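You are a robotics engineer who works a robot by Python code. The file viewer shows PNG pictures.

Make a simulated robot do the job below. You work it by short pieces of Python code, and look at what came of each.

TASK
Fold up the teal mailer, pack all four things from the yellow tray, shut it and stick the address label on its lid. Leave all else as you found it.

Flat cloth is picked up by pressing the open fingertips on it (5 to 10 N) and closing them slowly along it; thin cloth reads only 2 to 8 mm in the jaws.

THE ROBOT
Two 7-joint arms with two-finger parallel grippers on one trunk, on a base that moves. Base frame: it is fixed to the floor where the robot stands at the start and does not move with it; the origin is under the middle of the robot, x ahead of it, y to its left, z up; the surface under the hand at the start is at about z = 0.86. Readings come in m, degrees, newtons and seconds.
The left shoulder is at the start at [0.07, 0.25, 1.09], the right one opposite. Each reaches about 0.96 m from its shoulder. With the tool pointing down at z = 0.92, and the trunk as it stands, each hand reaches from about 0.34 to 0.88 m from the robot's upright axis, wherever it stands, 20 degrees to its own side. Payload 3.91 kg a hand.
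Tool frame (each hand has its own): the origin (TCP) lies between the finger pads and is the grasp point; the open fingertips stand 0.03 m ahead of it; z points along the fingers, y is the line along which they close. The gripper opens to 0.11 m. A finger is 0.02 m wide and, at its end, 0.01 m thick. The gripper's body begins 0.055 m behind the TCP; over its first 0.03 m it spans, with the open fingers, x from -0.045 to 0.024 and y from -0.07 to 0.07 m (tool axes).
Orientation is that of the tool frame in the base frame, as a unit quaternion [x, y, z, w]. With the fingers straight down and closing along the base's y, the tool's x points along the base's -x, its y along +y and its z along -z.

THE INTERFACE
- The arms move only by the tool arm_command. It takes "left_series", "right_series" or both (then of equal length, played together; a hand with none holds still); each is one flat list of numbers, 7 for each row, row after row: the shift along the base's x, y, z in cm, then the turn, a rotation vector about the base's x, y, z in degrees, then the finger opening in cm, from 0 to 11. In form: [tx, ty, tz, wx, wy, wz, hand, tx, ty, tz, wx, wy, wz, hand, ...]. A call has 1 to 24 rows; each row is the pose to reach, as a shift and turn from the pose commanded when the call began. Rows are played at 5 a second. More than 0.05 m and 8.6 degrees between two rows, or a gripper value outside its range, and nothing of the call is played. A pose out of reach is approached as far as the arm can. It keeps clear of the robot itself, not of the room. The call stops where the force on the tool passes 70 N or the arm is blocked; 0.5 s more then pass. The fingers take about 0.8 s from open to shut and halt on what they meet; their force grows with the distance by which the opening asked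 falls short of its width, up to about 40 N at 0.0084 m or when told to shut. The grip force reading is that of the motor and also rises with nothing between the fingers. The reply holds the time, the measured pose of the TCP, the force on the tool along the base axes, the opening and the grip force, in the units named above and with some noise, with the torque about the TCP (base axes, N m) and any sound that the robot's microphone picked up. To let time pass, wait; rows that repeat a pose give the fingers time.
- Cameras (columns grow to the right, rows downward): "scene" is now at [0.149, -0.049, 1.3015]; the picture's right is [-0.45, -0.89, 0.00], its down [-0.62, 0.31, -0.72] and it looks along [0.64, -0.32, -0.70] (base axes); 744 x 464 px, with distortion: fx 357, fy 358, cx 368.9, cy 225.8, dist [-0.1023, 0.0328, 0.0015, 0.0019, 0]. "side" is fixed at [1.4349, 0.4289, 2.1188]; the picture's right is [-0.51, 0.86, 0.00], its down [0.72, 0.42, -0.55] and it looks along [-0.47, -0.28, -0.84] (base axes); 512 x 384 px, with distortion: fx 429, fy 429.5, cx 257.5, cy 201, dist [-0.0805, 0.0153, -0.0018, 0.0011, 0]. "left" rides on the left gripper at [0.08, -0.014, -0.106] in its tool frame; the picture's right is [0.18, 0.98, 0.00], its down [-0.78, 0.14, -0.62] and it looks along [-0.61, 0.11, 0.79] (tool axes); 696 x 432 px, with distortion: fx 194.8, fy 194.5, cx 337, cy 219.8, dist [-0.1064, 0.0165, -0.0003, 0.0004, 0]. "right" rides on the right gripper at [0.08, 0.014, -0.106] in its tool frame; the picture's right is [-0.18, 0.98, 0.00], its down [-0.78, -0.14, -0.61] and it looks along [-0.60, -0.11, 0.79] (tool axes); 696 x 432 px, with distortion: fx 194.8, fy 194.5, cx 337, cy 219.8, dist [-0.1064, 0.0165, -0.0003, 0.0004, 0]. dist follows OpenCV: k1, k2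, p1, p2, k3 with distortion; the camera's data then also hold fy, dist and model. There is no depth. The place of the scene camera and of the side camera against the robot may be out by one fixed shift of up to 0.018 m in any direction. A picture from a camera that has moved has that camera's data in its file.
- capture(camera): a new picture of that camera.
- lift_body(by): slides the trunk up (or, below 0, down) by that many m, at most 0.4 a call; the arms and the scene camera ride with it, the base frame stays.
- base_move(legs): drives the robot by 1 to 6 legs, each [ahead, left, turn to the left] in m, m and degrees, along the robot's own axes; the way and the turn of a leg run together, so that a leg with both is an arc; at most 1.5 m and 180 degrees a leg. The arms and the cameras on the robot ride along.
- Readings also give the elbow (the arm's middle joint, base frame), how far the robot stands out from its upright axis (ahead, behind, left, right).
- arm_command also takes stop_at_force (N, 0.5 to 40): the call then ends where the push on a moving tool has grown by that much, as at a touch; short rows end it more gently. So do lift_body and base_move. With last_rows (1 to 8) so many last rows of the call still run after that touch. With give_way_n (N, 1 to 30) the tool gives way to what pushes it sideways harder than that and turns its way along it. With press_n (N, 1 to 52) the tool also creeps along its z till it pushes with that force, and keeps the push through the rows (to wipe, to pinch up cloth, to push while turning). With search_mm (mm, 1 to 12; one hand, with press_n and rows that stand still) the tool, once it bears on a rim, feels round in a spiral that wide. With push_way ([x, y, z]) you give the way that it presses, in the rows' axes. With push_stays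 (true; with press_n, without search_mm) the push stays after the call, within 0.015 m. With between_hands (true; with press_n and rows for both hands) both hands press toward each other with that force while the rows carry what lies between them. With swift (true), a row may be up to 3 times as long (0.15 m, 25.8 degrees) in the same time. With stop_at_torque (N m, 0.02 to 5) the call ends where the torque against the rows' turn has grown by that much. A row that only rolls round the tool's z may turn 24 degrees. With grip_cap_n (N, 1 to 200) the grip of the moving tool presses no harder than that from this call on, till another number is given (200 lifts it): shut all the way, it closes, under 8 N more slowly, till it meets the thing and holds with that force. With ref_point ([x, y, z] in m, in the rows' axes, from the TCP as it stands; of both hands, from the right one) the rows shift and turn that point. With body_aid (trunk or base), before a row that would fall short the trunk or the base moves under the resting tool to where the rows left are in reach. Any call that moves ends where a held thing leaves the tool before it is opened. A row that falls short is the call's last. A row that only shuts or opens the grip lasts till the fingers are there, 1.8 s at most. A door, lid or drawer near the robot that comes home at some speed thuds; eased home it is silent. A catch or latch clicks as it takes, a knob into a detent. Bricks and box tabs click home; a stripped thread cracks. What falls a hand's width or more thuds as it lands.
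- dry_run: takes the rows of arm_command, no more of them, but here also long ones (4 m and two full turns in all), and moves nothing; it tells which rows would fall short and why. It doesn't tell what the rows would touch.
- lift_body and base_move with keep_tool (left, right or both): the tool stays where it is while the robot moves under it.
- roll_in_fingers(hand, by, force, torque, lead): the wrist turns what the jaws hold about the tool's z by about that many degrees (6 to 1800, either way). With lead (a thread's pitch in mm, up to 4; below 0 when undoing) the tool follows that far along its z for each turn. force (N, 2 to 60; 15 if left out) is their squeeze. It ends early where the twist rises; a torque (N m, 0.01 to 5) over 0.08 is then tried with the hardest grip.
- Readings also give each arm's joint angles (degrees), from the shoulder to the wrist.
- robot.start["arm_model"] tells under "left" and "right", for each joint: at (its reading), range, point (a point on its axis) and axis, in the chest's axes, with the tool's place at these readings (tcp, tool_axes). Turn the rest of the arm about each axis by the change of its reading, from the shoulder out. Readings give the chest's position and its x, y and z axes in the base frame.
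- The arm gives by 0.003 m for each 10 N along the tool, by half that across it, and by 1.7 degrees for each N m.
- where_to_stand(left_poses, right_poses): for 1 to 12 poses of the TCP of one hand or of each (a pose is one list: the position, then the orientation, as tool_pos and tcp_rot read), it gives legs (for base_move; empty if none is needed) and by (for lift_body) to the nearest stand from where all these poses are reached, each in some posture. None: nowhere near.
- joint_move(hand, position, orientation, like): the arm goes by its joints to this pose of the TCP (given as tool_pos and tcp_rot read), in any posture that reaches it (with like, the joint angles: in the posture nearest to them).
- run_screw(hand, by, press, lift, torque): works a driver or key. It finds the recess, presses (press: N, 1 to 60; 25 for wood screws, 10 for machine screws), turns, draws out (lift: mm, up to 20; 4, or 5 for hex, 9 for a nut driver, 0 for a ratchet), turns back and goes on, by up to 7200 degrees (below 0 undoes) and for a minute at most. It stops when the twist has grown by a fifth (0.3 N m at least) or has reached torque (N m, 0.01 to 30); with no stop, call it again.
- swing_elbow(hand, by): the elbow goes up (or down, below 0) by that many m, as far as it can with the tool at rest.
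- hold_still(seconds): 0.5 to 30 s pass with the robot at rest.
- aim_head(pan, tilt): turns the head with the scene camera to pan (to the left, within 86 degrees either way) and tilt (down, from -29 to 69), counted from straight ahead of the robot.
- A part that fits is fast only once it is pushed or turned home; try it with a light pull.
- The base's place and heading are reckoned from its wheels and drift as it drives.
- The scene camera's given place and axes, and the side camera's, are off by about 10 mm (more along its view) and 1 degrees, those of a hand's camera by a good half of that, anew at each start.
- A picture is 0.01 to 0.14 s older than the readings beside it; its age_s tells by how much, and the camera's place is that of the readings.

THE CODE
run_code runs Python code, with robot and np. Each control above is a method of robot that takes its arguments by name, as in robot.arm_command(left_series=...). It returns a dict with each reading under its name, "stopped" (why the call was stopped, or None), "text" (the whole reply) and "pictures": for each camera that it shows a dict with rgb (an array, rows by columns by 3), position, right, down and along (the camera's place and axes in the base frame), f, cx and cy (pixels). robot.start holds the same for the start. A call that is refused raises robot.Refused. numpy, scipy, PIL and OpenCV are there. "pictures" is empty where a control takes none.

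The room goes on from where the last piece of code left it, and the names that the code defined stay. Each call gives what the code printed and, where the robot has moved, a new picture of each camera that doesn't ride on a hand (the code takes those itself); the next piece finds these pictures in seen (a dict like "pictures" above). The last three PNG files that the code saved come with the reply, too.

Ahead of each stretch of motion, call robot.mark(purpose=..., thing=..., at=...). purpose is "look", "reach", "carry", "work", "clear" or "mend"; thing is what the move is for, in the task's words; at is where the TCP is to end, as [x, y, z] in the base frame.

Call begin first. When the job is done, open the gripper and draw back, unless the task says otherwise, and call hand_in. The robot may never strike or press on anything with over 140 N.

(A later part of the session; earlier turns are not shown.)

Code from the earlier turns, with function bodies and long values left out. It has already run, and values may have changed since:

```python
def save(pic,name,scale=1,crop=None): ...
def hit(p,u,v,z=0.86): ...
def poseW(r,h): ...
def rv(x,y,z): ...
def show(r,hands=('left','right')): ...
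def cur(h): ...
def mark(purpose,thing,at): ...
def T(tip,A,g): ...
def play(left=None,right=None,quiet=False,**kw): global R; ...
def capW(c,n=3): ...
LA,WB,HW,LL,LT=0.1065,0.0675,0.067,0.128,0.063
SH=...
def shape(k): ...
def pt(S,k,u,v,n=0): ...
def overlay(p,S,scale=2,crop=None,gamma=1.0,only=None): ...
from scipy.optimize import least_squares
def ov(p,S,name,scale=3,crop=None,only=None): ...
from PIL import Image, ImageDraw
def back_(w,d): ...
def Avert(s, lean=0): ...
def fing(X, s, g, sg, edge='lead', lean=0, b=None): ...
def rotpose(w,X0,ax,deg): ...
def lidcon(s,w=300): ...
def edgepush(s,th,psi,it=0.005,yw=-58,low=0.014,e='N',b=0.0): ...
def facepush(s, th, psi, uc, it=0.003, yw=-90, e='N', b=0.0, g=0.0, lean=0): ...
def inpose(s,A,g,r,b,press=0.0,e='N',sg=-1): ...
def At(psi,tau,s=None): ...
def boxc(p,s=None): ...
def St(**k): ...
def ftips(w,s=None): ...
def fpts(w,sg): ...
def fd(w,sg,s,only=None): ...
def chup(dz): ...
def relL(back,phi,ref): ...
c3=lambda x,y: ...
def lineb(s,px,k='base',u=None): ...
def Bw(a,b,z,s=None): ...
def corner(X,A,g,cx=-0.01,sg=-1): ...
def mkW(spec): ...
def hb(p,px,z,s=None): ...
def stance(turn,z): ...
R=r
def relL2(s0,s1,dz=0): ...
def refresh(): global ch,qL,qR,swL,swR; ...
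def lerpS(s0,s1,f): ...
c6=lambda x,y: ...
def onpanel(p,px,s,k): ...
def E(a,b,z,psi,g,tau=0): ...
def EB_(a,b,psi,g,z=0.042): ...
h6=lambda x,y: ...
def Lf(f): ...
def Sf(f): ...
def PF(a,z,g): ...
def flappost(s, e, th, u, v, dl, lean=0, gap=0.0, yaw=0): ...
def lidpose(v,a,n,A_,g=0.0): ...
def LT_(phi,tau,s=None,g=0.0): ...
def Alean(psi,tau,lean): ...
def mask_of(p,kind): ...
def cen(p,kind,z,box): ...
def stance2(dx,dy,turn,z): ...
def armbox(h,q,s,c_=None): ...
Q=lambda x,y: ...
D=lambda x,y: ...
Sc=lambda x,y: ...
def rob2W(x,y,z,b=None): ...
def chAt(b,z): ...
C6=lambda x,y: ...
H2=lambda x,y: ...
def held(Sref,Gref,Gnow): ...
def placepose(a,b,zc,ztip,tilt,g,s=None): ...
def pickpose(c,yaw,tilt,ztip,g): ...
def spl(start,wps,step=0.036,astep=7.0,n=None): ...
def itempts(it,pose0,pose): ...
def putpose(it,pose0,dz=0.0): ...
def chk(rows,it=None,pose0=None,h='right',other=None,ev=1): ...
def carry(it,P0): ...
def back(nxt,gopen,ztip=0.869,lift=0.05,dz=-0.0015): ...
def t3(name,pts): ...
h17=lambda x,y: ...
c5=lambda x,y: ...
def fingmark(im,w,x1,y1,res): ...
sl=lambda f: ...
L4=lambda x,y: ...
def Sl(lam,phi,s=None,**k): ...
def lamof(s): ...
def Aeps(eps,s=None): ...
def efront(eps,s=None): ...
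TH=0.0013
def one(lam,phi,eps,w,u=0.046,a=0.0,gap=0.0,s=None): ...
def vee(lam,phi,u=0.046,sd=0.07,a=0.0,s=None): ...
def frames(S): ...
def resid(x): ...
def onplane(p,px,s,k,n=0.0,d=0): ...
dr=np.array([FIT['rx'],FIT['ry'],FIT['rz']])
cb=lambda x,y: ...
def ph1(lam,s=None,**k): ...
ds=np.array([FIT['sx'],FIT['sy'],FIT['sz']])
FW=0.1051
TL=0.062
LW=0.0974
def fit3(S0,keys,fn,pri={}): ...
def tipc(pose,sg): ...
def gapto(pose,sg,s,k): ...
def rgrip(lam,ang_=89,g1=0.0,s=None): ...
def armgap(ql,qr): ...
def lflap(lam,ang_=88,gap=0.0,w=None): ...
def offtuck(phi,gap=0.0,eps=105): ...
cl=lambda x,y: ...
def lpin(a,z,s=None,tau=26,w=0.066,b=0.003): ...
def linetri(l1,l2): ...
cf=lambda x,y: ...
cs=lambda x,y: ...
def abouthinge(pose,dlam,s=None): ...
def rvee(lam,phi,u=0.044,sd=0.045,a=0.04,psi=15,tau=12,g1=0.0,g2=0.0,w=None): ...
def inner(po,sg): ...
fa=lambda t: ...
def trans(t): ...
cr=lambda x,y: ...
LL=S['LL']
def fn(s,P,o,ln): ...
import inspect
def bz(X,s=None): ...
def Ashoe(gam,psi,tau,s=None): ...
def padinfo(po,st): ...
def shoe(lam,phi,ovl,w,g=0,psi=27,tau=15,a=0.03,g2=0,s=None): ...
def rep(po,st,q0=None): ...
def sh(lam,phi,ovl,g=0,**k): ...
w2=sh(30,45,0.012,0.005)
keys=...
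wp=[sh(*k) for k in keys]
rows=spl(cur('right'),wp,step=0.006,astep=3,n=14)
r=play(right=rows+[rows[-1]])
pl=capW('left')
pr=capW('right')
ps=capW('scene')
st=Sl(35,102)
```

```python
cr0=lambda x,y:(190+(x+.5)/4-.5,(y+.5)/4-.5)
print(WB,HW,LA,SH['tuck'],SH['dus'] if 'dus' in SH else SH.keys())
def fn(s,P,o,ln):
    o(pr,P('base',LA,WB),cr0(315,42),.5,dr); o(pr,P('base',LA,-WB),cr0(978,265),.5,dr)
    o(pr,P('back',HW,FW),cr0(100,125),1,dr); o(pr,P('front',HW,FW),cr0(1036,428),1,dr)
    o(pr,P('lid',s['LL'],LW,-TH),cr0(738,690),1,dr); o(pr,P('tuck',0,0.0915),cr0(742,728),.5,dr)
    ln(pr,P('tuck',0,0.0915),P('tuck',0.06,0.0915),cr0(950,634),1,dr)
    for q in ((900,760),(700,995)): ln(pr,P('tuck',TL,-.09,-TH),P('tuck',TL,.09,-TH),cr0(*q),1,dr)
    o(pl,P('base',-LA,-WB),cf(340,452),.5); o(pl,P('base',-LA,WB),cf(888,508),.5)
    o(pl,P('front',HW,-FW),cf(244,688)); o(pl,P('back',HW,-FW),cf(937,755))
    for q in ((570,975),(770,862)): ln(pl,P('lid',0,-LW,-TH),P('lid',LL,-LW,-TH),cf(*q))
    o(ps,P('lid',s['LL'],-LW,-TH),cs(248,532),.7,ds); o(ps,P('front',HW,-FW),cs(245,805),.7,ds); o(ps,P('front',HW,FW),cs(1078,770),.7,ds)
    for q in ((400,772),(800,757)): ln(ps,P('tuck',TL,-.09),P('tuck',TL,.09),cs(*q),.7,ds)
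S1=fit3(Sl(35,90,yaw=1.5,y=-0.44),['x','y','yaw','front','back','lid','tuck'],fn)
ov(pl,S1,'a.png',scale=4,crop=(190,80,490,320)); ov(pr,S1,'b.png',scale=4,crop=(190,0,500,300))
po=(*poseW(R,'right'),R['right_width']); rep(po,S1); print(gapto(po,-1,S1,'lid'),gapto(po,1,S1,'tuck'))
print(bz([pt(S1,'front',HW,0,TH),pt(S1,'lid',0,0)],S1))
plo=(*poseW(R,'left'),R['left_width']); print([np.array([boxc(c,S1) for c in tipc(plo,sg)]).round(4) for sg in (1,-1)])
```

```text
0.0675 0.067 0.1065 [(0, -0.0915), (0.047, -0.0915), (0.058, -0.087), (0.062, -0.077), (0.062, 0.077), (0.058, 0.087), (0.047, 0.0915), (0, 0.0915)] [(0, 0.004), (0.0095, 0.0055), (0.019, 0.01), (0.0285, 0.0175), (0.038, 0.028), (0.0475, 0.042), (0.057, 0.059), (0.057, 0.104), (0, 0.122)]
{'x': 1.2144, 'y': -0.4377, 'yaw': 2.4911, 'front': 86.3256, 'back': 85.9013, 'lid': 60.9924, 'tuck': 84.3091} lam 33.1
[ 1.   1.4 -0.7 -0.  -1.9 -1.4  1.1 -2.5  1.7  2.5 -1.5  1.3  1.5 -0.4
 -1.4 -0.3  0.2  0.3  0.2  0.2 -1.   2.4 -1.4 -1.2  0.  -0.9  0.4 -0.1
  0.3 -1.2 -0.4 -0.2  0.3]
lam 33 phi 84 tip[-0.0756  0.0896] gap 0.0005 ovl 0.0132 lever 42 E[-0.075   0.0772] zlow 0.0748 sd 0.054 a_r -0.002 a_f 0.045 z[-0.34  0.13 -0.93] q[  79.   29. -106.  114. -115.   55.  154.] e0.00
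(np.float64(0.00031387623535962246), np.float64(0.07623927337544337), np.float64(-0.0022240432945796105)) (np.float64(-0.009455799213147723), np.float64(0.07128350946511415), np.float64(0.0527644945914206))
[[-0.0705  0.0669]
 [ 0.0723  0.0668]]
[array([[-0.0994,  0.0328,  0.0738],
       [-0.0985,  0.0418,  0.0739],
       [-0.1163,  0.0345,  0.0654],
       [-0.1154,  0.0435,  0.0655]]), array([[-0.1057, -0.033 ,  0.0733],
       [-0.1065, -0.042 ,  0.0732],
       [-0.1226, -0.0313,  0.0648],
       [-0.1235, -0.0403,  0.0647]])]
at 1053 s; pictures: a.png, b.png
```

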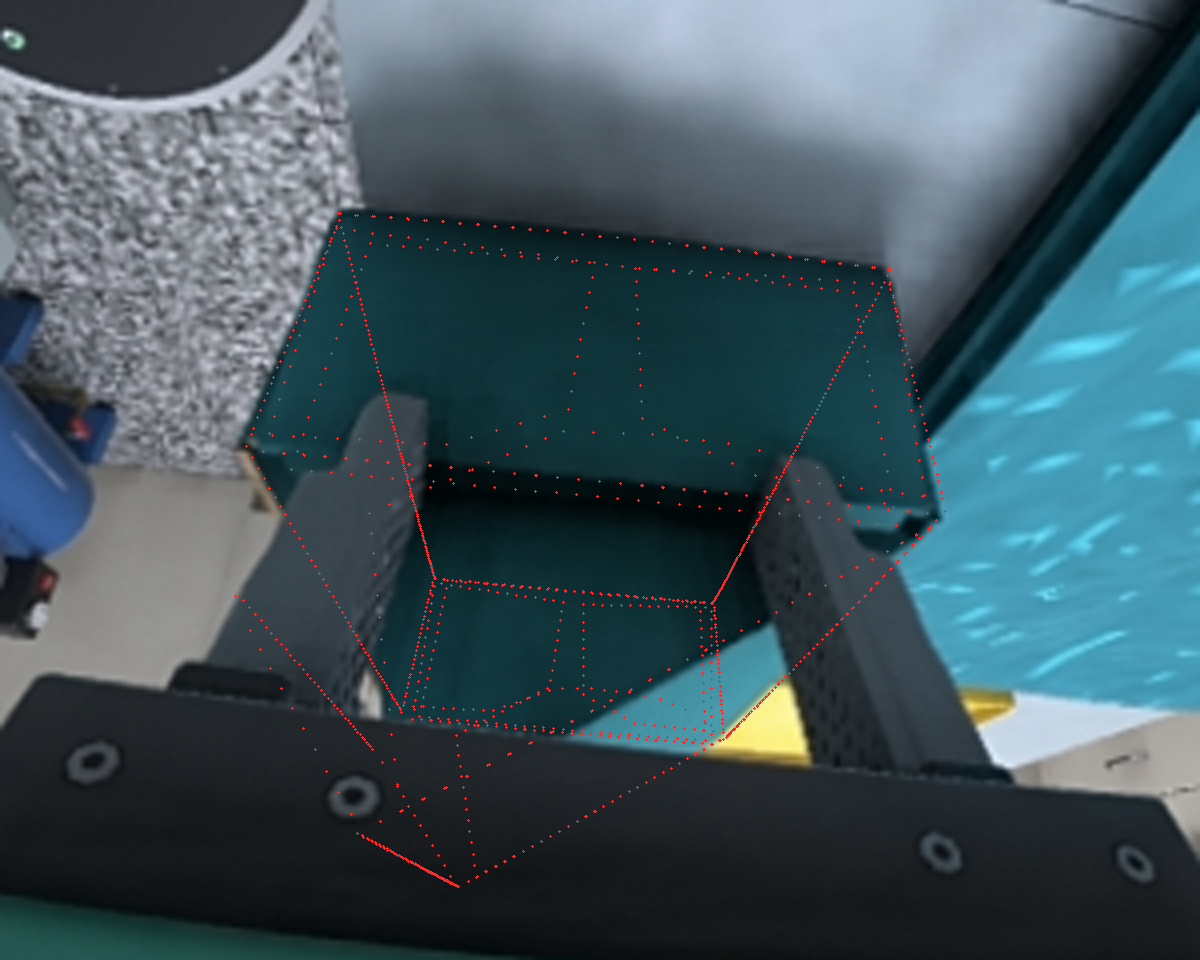

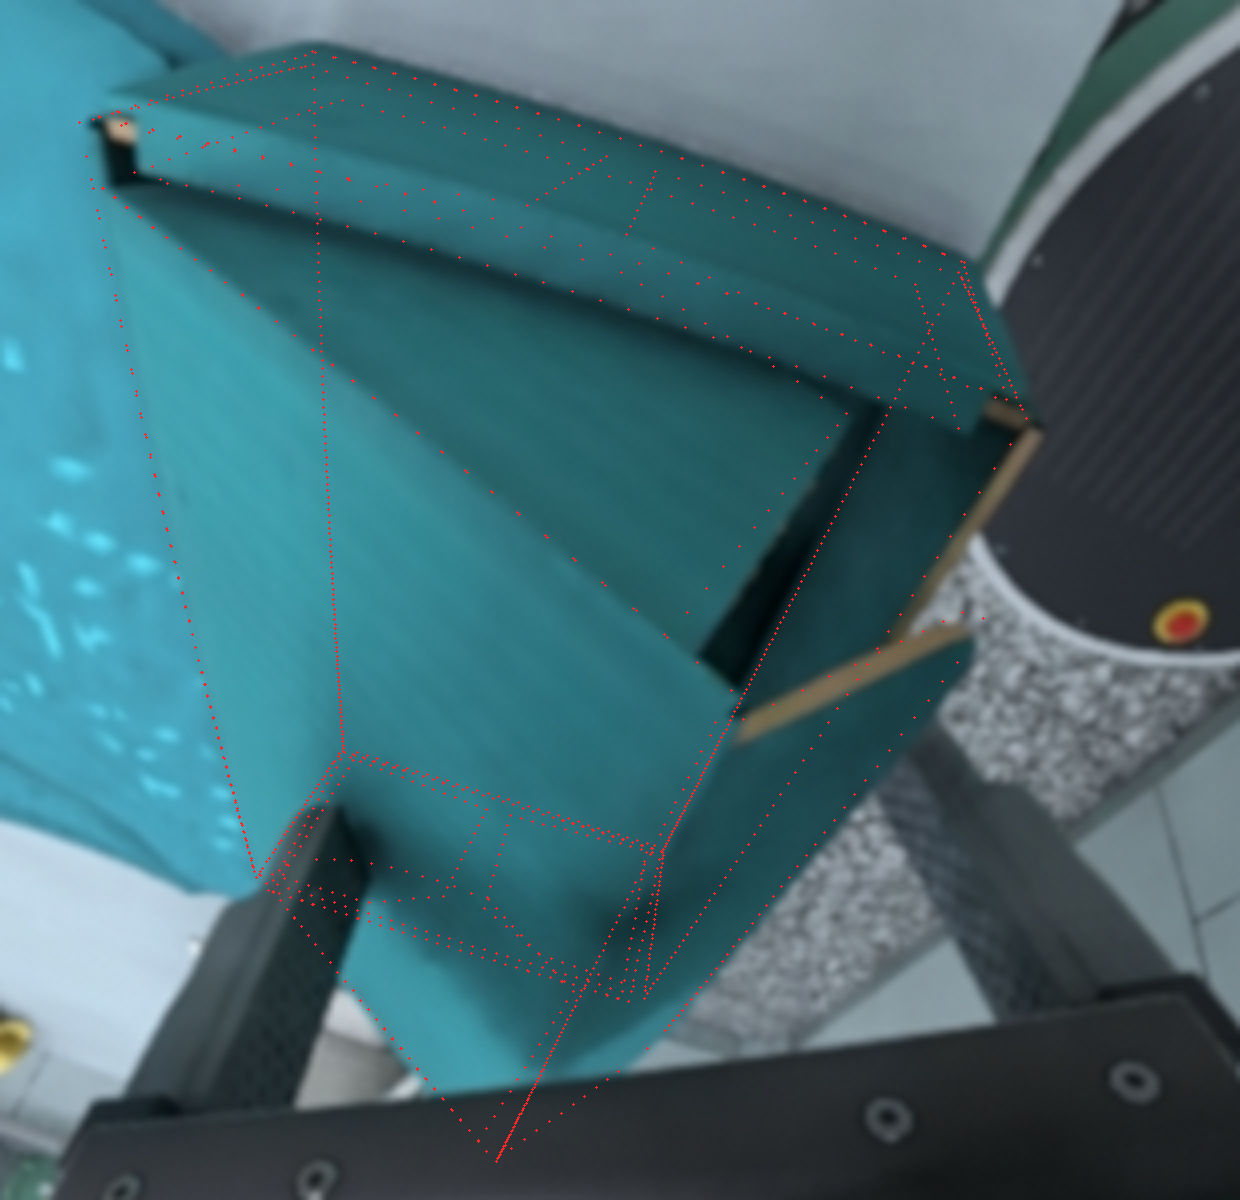

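```python
S=S1; M0=rv(0,0,S['yaw'])
def shoe2(lam,phi,ovl,sd,g=0,psi=27,tau=22,af=0.045,g2=0,s=None,w=None):
    st=Sl(lam,phi,s)
    def f(x):
        po=T(x[:3],Ashoe(x[3],psi,tau,st),x[4]); pi=padinfo(po,st); C=np.array([boxc(c,st) for c in tipc(po,-1)])
        return np.r_[(gapto(po,-1,st,'lid')[0]-g2)*100,(pi[0]-g)*100,(pi[1]-ovl)*100,(boxc(inner(po,1),st)[0]-af)*100,(LL-gapto(po,-1,st,'lid')[1]-sd)*100 if w is None else (x[4]-w)*100]
    x=least_squares(f,np.r_[(pt(st,'tuck',TL,0.02)+pt(st,'lid',LL-0.05,0.02))/2,15.,0.1],x_scale=[.01,.01,.01,5,.01]).x
    return T(x[:3],Ashoe(x[3],psi,tau,st),x[4])
A=poseW(R,'right')[1]; yb=M0.T@A[:,1]; print('psi now',np.degrees(np.arcsin(yb[0])))
for tau,psi in ((22,22),(30,24),(35,27)):
  for k in ((33.1,84.3,0.0132),(35,92,0.0137),(37,102,0.014)):
    po=shoe2(*k,0.054,psi=psi,tau=tau); print(round(po[2],4),end=' '); rep(po,Sl(*k[:2]))
```

```text
psi now 21.706442886616905
0.1038 lam 33 phi 84 tip[-0.0756  0.0896] gap 0.0000 ovl 0.0132 lever 43 E[-0.0748  0.0773] zlow 0.0750 sd 0.054 a_r -0.002 a_f 0.045 z[-0.35  0.11 -0.93] q[  79.   30. -106.  114. -114.   54.  152.] e0.00
0.0982 lam 35 phi 92 tip[-0.0681  0.0895] gap 0.0000 ovl 0.0137 lever 46 E[-0.0666  0.0767] zlow 0.0739 sd 0.054 a_r 0.000 a_f 0.045 z[-0.35  0.16 -0.92] q[  79.   30. -106.  115. -118.   54.  154.] e0.00
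0.0902 lam 37 phi 102 tip[-0.0578  0.089 ] gap 0.0000 ovl 0.0140 lever 50 E[-0.0553  0.076 ] zlow 0.0726 sd 0.054 a_r 0.003 a_f 0.045 z[-0.36  0.23 -0.9 ] q[  79.   30. -106.  116. -125.   54.  157.] e0.00
0.0985 lam 33 phi 84 tip[-0.0756  0.0896] gap -0.0000 ovl 0.0132 lever 43 E[-0.0748  0.0773] zlow 0.0744 sd 0.054 a_r 0.012 a_f 0.045 z[-0.46  0.1  -0.88] q[  78.   33. -106.  115. -113.   47.  145.] e0.00
0.0991 lam 35 phi 92 tip[-0.0681  0.0895] gap -0.0012 ovl 0.0150 lever 50 E[-0.0663  0.0754] zlow 0.0726 sd 0.052 a_r -0.003 a_f 0.045 z[-0.46  0.08 -0.88] q[  78.   33. -105.  113. -110.   46.  142.] e0.00
0.0931 lam 37 phi 102 tip[-0.0578  0.089 ] gap -0.0000 ovl 0.0140 lever 56 E[-0.0569  0.0757] zlow 0.0726 sd 0.054 a_r -0.000 a_f 0.045 z[-0.46  0.11 -0.88] q[  78.   33. -105.  113. -112.   46.  143.] e0.00
0.1021 lam 33 phi 84 tip[-0.0756  0.0896] gap 0.0000 ovl 0.0132 lever 48 E[-0.0759  0.0772] zlow 0.0744 sd 0.054 a_r 0.006 a_f 0.045 z[-0.51  0.02 -0.86] q[  78.   34. -105.  113. -104.   44.  134.] e0.00
0.0973 lam 35 phi 92 tip[-0.0681  0.0895] gap 0.0007 ovl 0.0124 lever 53 E[-0.0689  0.0778] zlow 0.0748 sd 0.055 a_r 0.008 a_f 0.045 z[-0.51  0.04 -0.86] q[  78.   34. -105.  113. -105.   43.  134.] e0.00
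0.0971 lam 37 phi 102 tip[-0.0578  0.089 ] gap 0.0000 ovl 0.0140 lever 62 E[-0.0583  0.0755] zlow 0.0727 sd 0.054 a_r -0.006 a_f 0.045 z[-0.51  0.02 -0.86] q[  78.   33. -104.  110. -101.   44.  131.] e0.00
at 1053 s; pictures: none, as the robot has not moved
```

```python
ks=[(33.6,85.5,0.0136,0.102,22),(34.3,88,0.0138,0.102,22.5),(35,91.5,0.014,0.0985,23),(35.7,94.5,0.014,0.0985,24),(36.3,97.5,0.014,0.095,25),(36.8,100,0.014,0.095,25.5),(37.2,102.5,0.014,0.0915,26),(37.2,103,0.014,0.0915,26)]
rows=[shoe2(l_,f_,o_,0,psi=22.5,tau=t_,w=w_) for l_,f_,o_,w_,t_ in ks]
for k,w_ in zip(ks,rows): rep(w_,Sl(*k[:2]))
mark('work','lid tuck of the teal mailer',rows[-1][0])
r=play(right=rows+[rows[-1]])
show(r,('left',))
pl=capW('left'); pr=capW('right'); ps=capW('scene')
st=Sl(37.2,103)
Image.fromarray(overlay(pl,st,4,(190,20,500,320),0.7)).save('a.png'); Image.fromarray(overlay(pr,st,4,(190,0,500,300),0.7)).save('b.png'); save(ps,'c.png',7,crop=(260,205,460,365))
```

```text
lam 34 phi 86 tip[-0.0744  0.0901] gap 0.0000 ovl 0.0136 lever 43 E[-0.0732  0.0774] zlow 0.0749 sd 0.052 a_r -0.002 a_f 0.045 z[-0.35  0.13 -0.93] q[  79.   30. -106.  114. -116.   54.  153.] e0.00
lam 34 phi 88 tip[-0.0719  0.0902] gap -0.0000 ovl 0.0138 lever 45 E[-0.0709  0.0773] zlow 0.0748 sd 0.054 a_r -0.002 a_f 0.045 z[-0.36  0.12 -0.92] q[  79.   30. -106.  114. -114.   54.  151.] e0.00
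lam 35 phi 92 tip[-0.0685  0.0898] gap 0.0000 ovl 0.0140 lever 46 E[-0.0671  0.0767] zlow 0.0739 sd 0.053 a_r -0.001 a_f 0.045 z[-0.37  0.15 -0.92] q[  79.   30. -106.  115. -117.   53.  152.] e0.00
lam 36 phi 94 tip[-0.0655  0.0897] gap -0.0000 ovl 0.0140 lever 50 E[-0.0644  0.0766] zlow 0.0739 sd 0.056 a_r -0.001 a_f 0.045 z[-0.38  0.13 -0.92] q[  79.   31. -105.  113. -115.   52.  150.] e0.00
lam 36 phi 98 tip[-0.0625  0.0895] gap 0.0000 ovl 0.0140 lever 51 E[-0.061   0.0764] zlow 0.0735 sd 0.054 a_r 0.001 a_f 0.045 z[-0.4   0.15 -0.9 ] q[  79.   31. -106.  114. -117.   51.  150.] e0.00
lam 37 phi 100 tip[-0.0599  0.0894] gap 0.0000 ovl 0.0140 lever 54 E[-0.0587  0.0762] zlow 0.0734 sd 0.058 a_r 0.001 a_f 0.045 z[-0.4   0.13 -0.91] q[  79.   31. -105.  113. -115.   50.  148.] e0.00
lam 37 phi 102 tip[-0.0573  0.0892] gap -0.0000 ovl 0.0140 lever 54 E[-0.0557  0.076 ] zlow 0.0729 sd 0.055 a_r 0.002 a_f 0.045 z[-0.41  0.17 -0.9 ] q[  79.   32. -106.  114. -118.   50.  150.] e0.00
lam 37 phi 103 tip[-0.0568  0.089 ] gap 0.0000 ovl 0.0140 lever 54 E[-0.0552  0.0758] zlow 0.0727 sd 0.056 a_r 0.002 a_f 0.045 z[-0.41  0.16 -0.9 ] q[  79.   32. -106.  114. -118.   50.  150.] e0.00
t 1055.3 stopped: None
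  right tcp [ 1.2558 -0.463   0.9835] tip [ 1.2434 -0.4581  0.9566] z [-0.41  0.16 -0.9 ] F [ 0.3 -1.5  0.7] T [-0.02  0.13 -0.11] w 0.0917 gf 1.8 
     elbow [ 1.69 -0.54  1.27] [80.3, 31.6, -107.6, 114.8, -118.3, 48.6, 152.0]
  >> right joints allow a turn about the tool's z of: [80.0, -360.0]
t 1055.3 stopped: None
  left tcp [ 1.0897 -0.4415  0.9573] tip [ 1.103  -0.4419  0.9305] z [ 0.45 -0.01 -0.89] F [ 0.2  0.9 13.6] T [ 0.51 -0.17  0.06] w 0.0656 gf 0.1 
     elbow [ 0.7  -0.61  1.25] [73.7, 49.9, -101.3, 109.6, 86.7, -48.7, -36.2]
  >> right joints allow a turn about the tool's z of: [80.0, -360.0]
at 1055 s; pictures: scene, side, a.png, b.png, c.png
```

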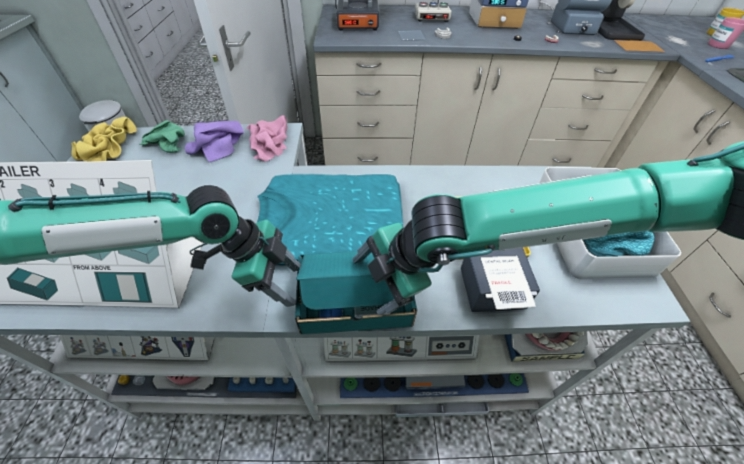

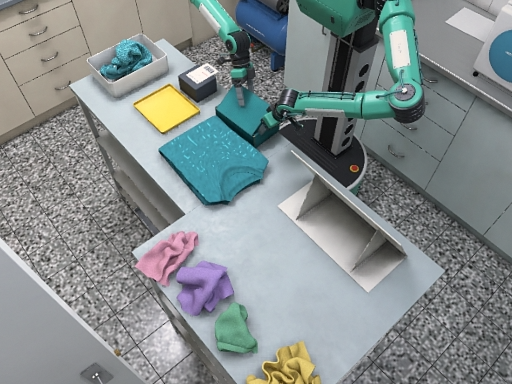

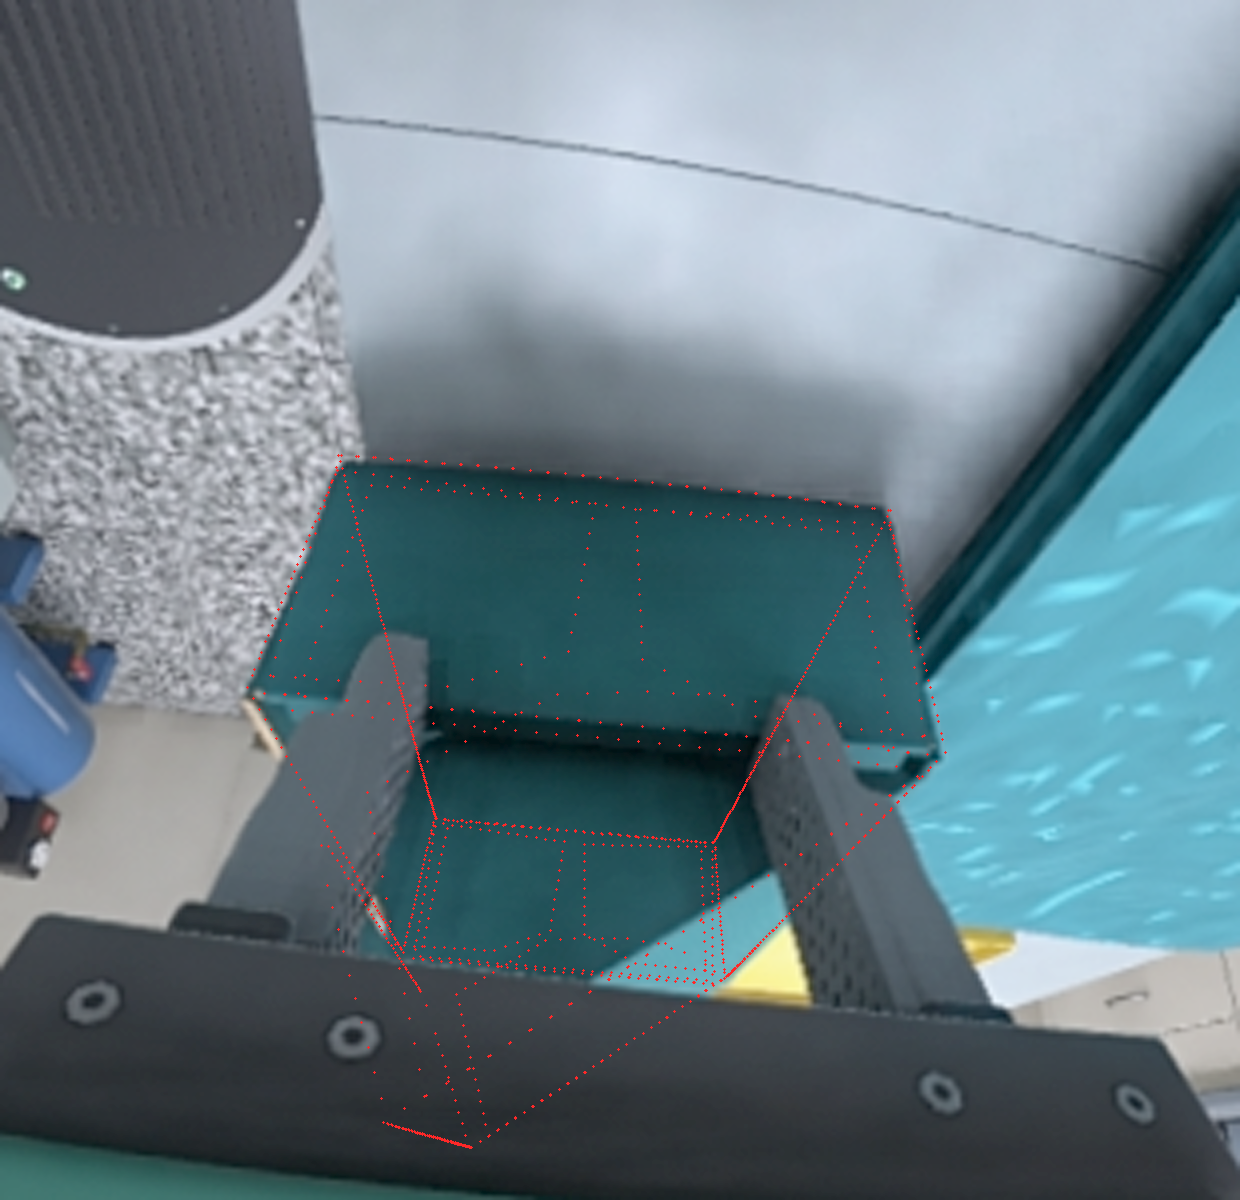

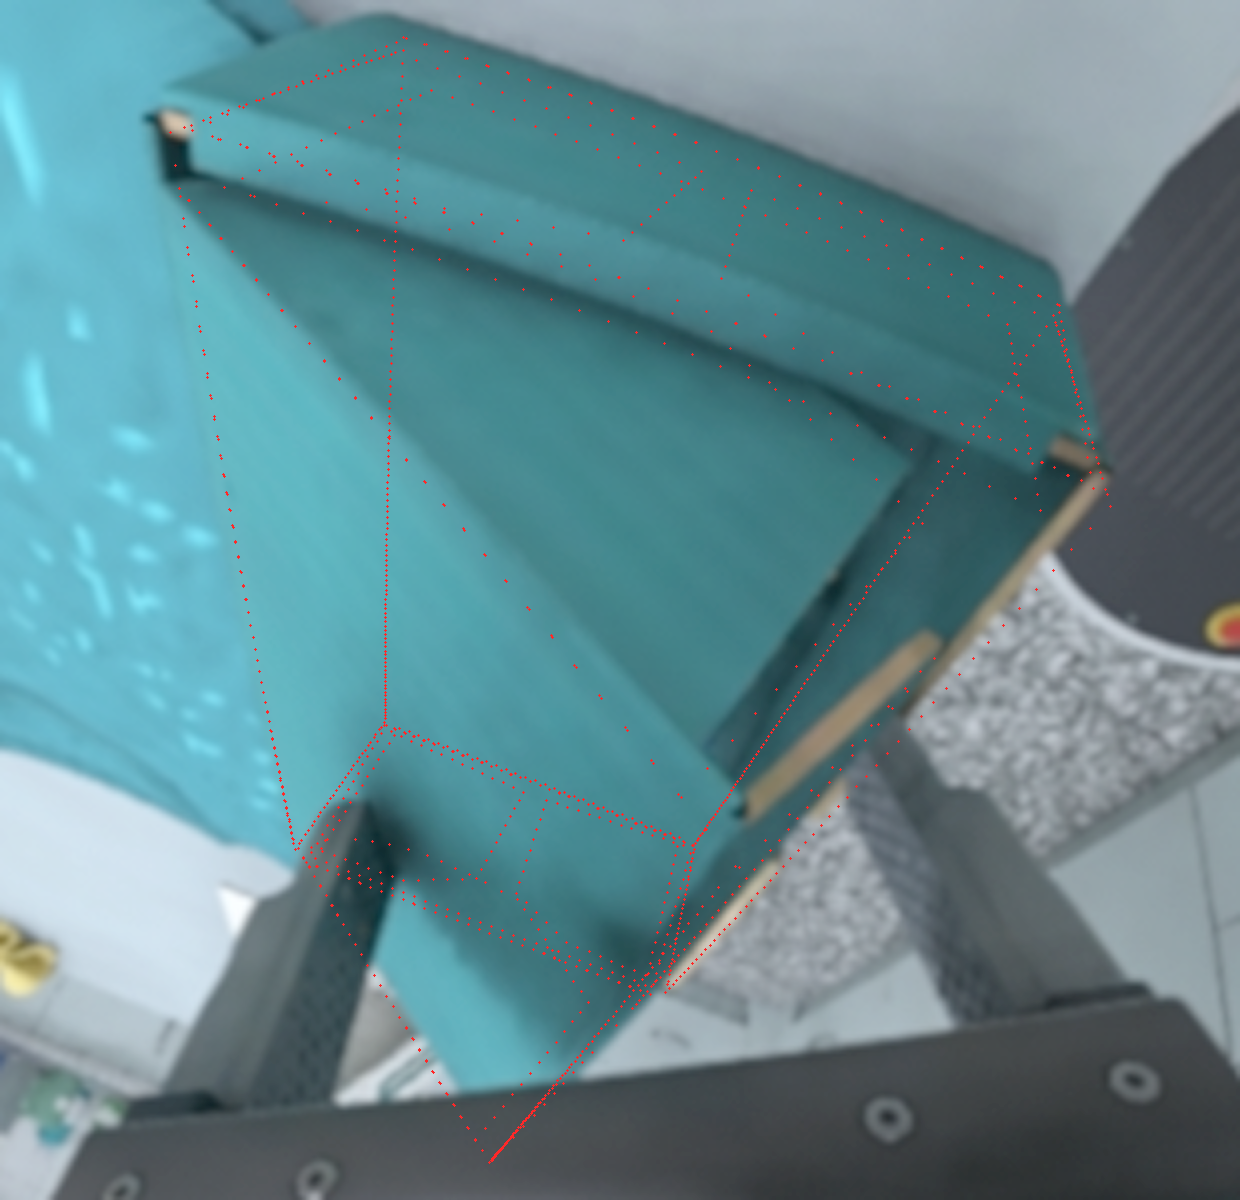

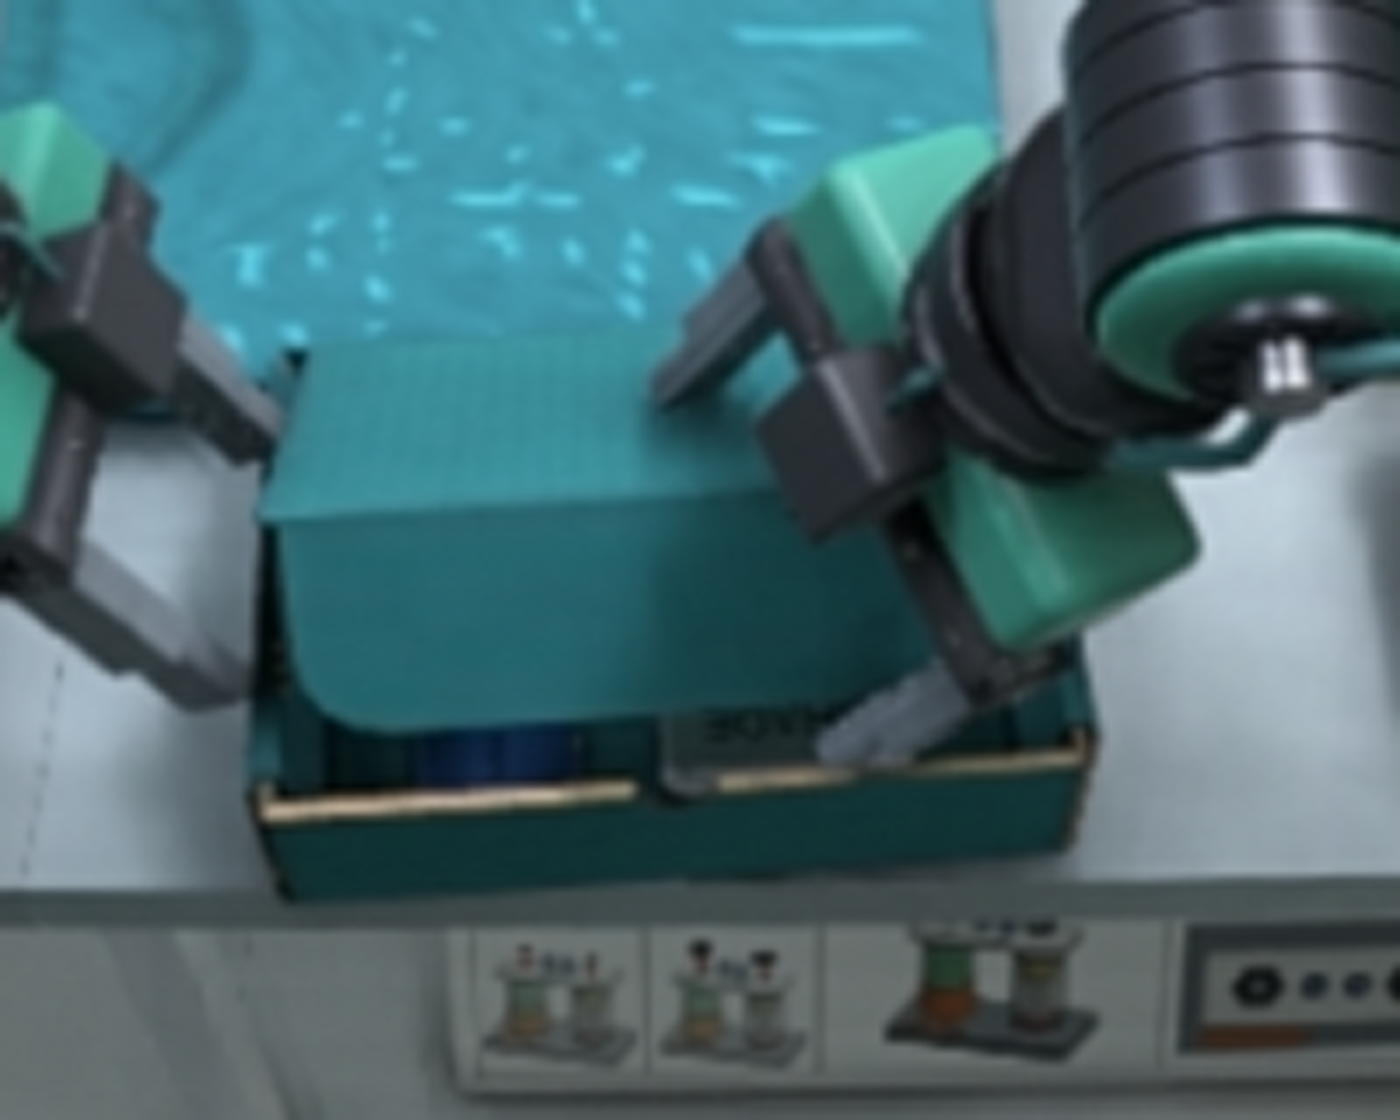

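```python
def fn(s,P,o,ln):
    o(pr,P('base',LA,WB),cr0(385,14),.5,dr); o(pr,P('base',LA,-WB),cr0(1053,265),.5,dr)
    o(pr,P('back',HW,FW),cr0(153,120),1,dr); o(pr,P('front',HW,FW),cr0(1106,472),1,dr)
    o(pr,P('lid',s['LL'],LW,-TH),cr0(742,795),1,dr); o(pr,P('tuck',0,0.0915),cr0(748,808),.5,dr)
    ln(pr,P('tuck',0,0.0915),P('tuck',0.06,0.0915),cr0(922,645),1,dr)
    ln(pr,P('front',HW,-.1),P('front',HW,.1),cr0(720,922),1,dr)
    o(pl,P('base',-LA,-WB),cf(342,462),.5); o(pl,P('base',-LA,WB),cf(888,509),.5)
    o(pl,P('front',HW,-FW),cf(246,699)); o(pl,P('back',HW,-FW),cf(938,755))
    for q in ((592,980),(775,873)): ln(pl,P('lid',0,-LW,-TH),P('lid',LL,-LW,-TH),cf(*q))
    ln(pl,P('tuck',0,-0.0915),P('tuck',0.06,-0.0915),cf(378,912),1)
    o(ps,P('lid',s['LL'],-LW,-TH),cs(260,520),.7,ds); o(ps,P('front',HW,-FW),cs(260,812),.7,ds); o(ps,P('front',HW,FW),cs(1090,752),.7,ds)
    for q in ((420,730),(800,705)): ln(ps,P('tuck',TL,-.09),P('tuck',TL,.09),cs(*q),.7,ds)
S1=fit3(Sl(35,98,yaw=4),['x','y','yaw','front','back','lid','tuck'],fn)
po=(*poseW(R,'right'),R['right_width']); rep(po,S1); print(gapto(po,-1,S1,'lid'))
print(bz([pt(S1,'front',HW,0,TH),pt(S1,'lid',0,0)],S1))
plo=(*poseW(R,'left'),R['left_width']); print([np.array([boxc(c,S1) for c in tipc(plo,sg)]).round(4) for sg in (1,-1)])
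yb=rv(0,0,S1['yaw']).T@po[1][:,1]; print('psi now',np.degrees(np.arcsin(yb[0])))
print(pt(S1,'base',LA,WB))
```

```text
{'x': 1.2164, 'y': -0.4345, 'yaw': 3.6008, 'front': 86.228, 'back': 84.8676, 'lid': 61.0725, 'tuck': 101.3892} lam 34.1
[ 0.5  1.4  0.4  1.8 -2.3 -2.1  1.5 -0.4  2.3  1.3 -1.4  2.5  3.6 -1.7
  0.5  0.6  0.6  0.5  2.6 -0.8  4.3 -0.6 -0.4  0.   7.7 -0.7  0.   0.
 -0.7 -1.2 -0.3  1.2  1.2]
lam 34 phi 101 tip[-0.0582  0.0824] gap 0.0023 ovl 0.0057 lever 55 E[-0.0605  0.0769] zlow 0.0738 sd 0.051 a_r 0.001 a_f 0.042 z[-0.41  0.16 -0.9 ] q[  79.   32. -106.  114. -118.   49.  150.] e0.00
(np.float64(0.0022823225358978958), np.float64(0.07908853512367113), np.float64(0.0008127680226074513))
[[-0.0706  0.0669]
 [ 0.0735  0.0667]]
[array([[-0.1014,  0.0312,  0.0738],
       [-0.1003,  0.0402,  0.0739],
       [-0.1183,  0.0333,  0.0654],
       [-0.1172,  0.0422,  0.0655]]), array([[-0.109 , -0.0339,  0.0731],
       [-0.11  , -0.0429,  0.073 ],
       [-0.1259, -0.0319,  0.0647],
       [-0.1269, -0.0408,  0.0646]])]
psi now 21.288672538458783
[ 1.3185 -0.3604  0.8612]
at 1055 s; pictures: none, as the robot has not moved
```

```python
def fn(s,P,o,ln):
    o(pr,P('base',LA+.001,WB+.001),cr0(385,14),.5,dr); o(pr,P('base',LA+.001,-WB-.001),cr0(1053,265),.5,dr)
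    o(pr,P('back',HW,FW),cr0(153,120),1,dr); o(pr,P('front',HW,FW),cr0(1106,472),1,dr)
    o(pr,P('lid',s['LL'],LW+.001,-TH),cr0(742,795),1,dr); o(pr,P('tuck',0,0.0915),cr0(748,808),.5,dr)
    ln(pr,P('tuck',0,0.0915),P('tuck',0.06,0.0915),cr0(922,645),1,dr)
    ln(pr,P('front',HW,-.1),P('front',HW,.1),cr0(720,922),1,dr)
    o(pl,P('base',-LA,-WB),cf(342,462),.5); o(pl,P('base',-LA,WB),cf(888,509),.5)
    o(pl,P('front',HW,-FW),cf(246,699)); o(pl,P('back',HW,-FW),cf(938,755))
    for q in ((592,980),(775,873)): ln(pl,P('lid',0,-LW,-TH),P('lid',LL,-LW,-TH),cf(*q))
    o(ps,P('lid',s['LL'],-LW,-TH),cs(260,520),.7,ds); o(ps,P('front',HW,-FW),cs(260,812),.7,ds); o(ps,P('front',HW,FW),cs(1090,752),.7,ds)
    for q in ((420,730),(800,705)): ln(ps,P('tuck',TL,-.09),P('tuck',TL,.09),cs(*q),.7,ds)
S1=fit3(Sl(35,98,yaw=4),['x','y','yaw','front','back','lid','tuck'],fn)
rep(po,S1); print(gapto(po,-1,S1,'lid'))
print(bz([pt(S1,'front',HW,0,TH),pt(S1,'lid',0,0)],S1))
print([np.array([boxc(c,S1) for c in tipc(plo,sg)]).round(4) for sg in (1,-1)])
yb=rv(0,0,S1['yaw']).T@po[1][:,1]; print('psi now',np.degrees(np.arcsin(yb[0])))
Image.fromarray(overlay(pl,S1,4,(190,20,500,320),0.7)).save('a.png'); Image.fromarray(overlay(pr,S1,4,(190,0,500,300),0.7)).save('b.png')
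```

```text
{'x': 1.2163, 'y': -0.4345, 'yaw': 4.1889, 'front': 86.0738, 'back': 85.6958, 'lid': 59.825, 'tuck': 99.0531} lam 34.5
[-0.7  0.9  1.   0.7 -2.2 -0.3  1.  -2.   1.7  0.7 -2.1  3.  -0.1 -2.3
 -0.   0.8  0.2  0.2  1.4 -0.5  2.4 -1.2 -1.  -1.  -0.7  0.3  0.3 -0.2
 -1.  -0.6  0.2  0.6]
lam 34 phi 99 tip[-0.0614  0.0845] gap 0.0002 ovl 0.0083 lever 52 E[-0.061   0.0769] zlow 0.0738 sd 0.052 a_r 0.001 a_f 0.042 z[-0.41  0.16 -0.9 ] q[  79.   32. -106.  114. -118.   49.  150.] e0.00
(np.float64(0.002201516734946012), np.float64(0.07824660853089452), np.float64(0.0010330769319071285))
[[-0.0708  0.0669]
 [ 0.0725  0.0668]]
[array([[-0.1009,  0.0323,  0.0738],
       [-0.0998,  0.0413,  0.0739],
       [-0.1178,  0.0346,  0.0654],
       [-0.1167,  0.0435,  0.0655]]), array([[-0.1092, -0.0328,  0.0731],
       [-0.1103, -0.0417,  0.073 ],
       [-0.1261, -0.0305,  0.0647],
       [-0.1272, -0.0395,  0.0646]])]
psi now 20.742534856812
at 1055 s; pictures: a.png, b.png
```

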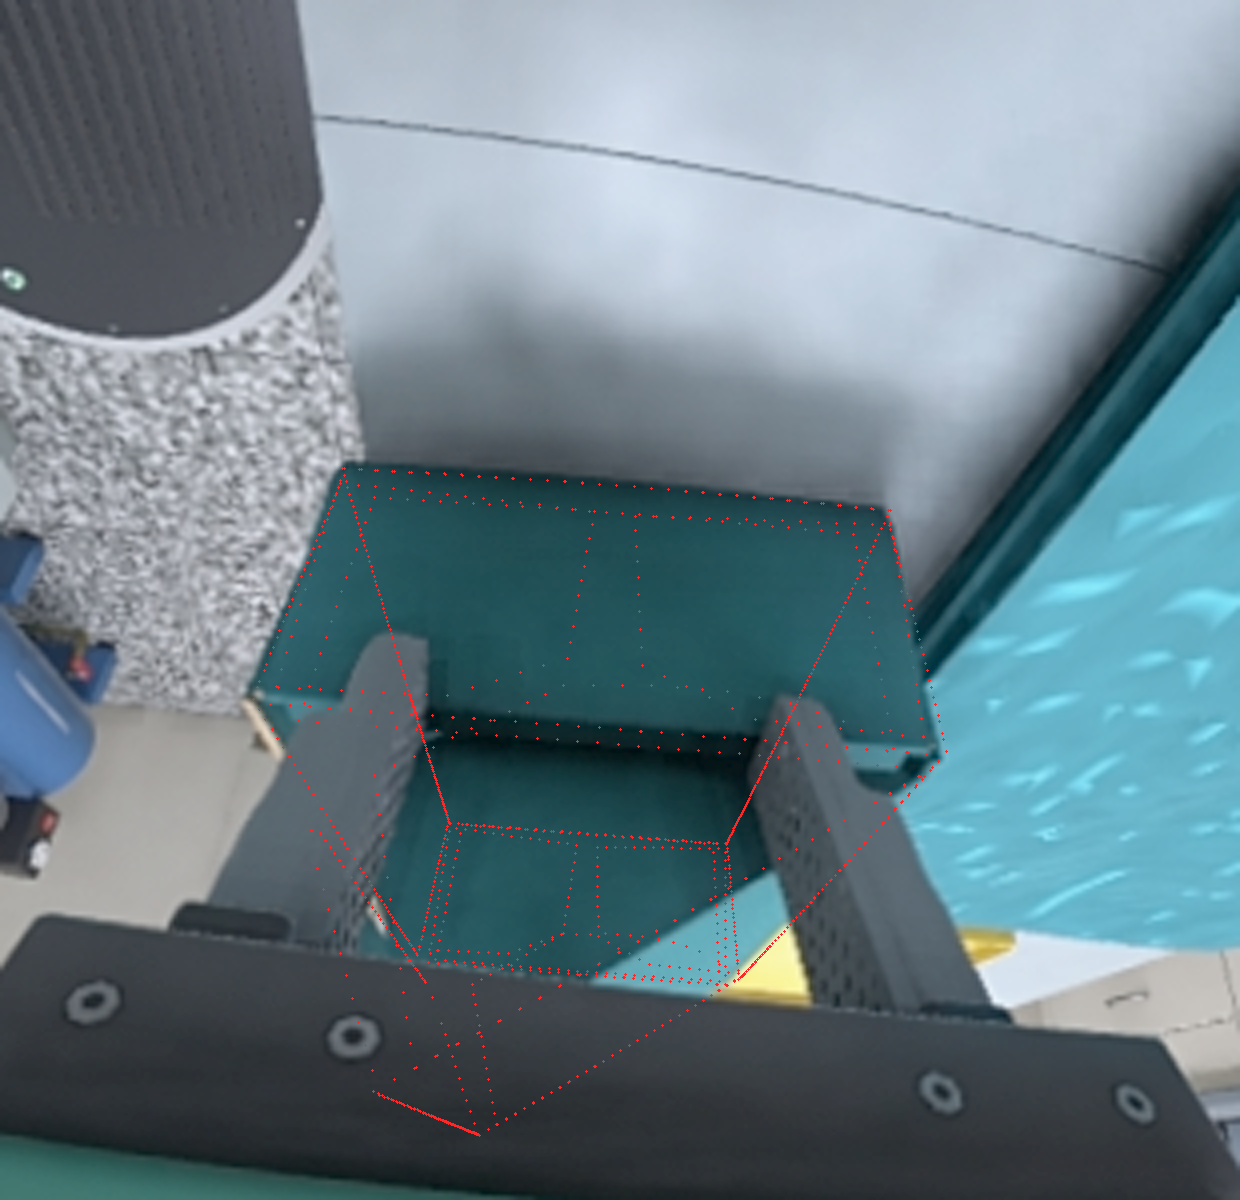

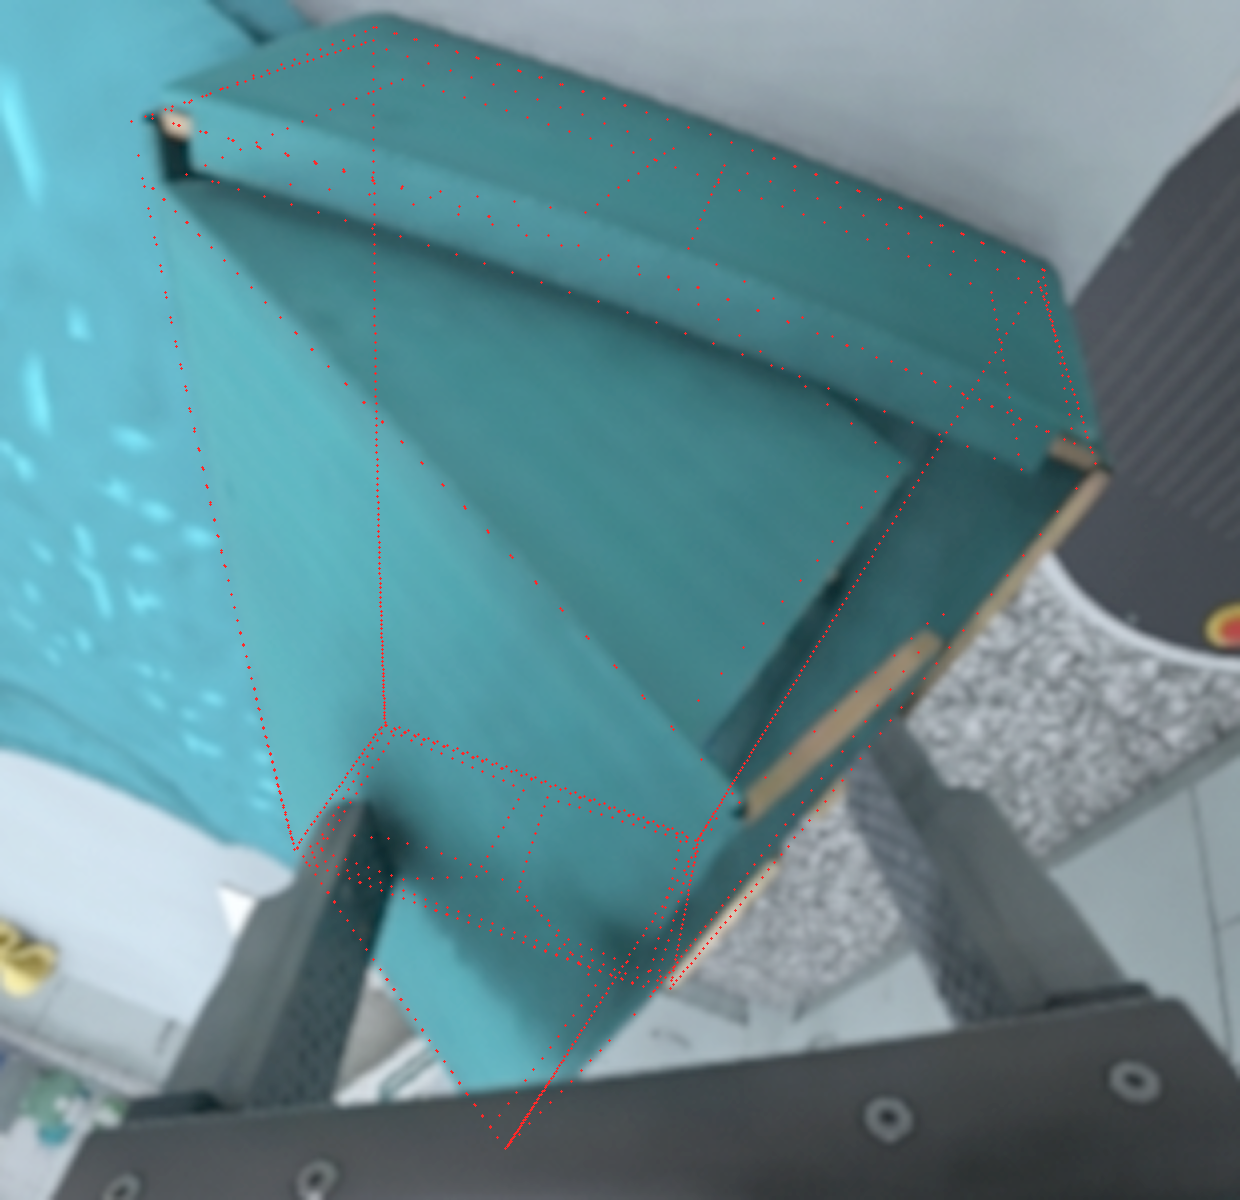

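```python
S=S1; M0=rv(0,0,S['yaw'])
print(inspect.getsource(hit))
Image.fromarray(overlay(ps,None,14,(305,295,405,335),0.6)).save('a.png')
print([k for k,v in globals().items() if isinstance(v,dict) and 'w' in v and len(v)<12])
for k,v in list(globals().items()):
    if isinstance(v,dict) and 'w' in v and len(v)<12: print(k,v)
```

```text
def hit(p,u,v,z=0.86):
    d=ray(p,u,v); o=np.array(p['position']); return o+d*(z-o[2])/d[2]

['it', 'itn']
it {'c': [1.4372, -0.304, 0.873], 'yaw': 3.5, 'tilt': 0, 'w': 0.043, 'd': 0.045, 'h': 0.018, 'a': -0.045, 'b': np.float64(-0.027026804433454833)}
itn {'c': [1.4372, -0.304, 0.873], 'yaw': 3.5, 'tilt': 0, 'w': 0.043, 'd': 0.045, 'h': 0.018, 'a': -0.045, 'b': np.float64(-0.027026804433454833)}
at 1055 s; pictures: a.png
```

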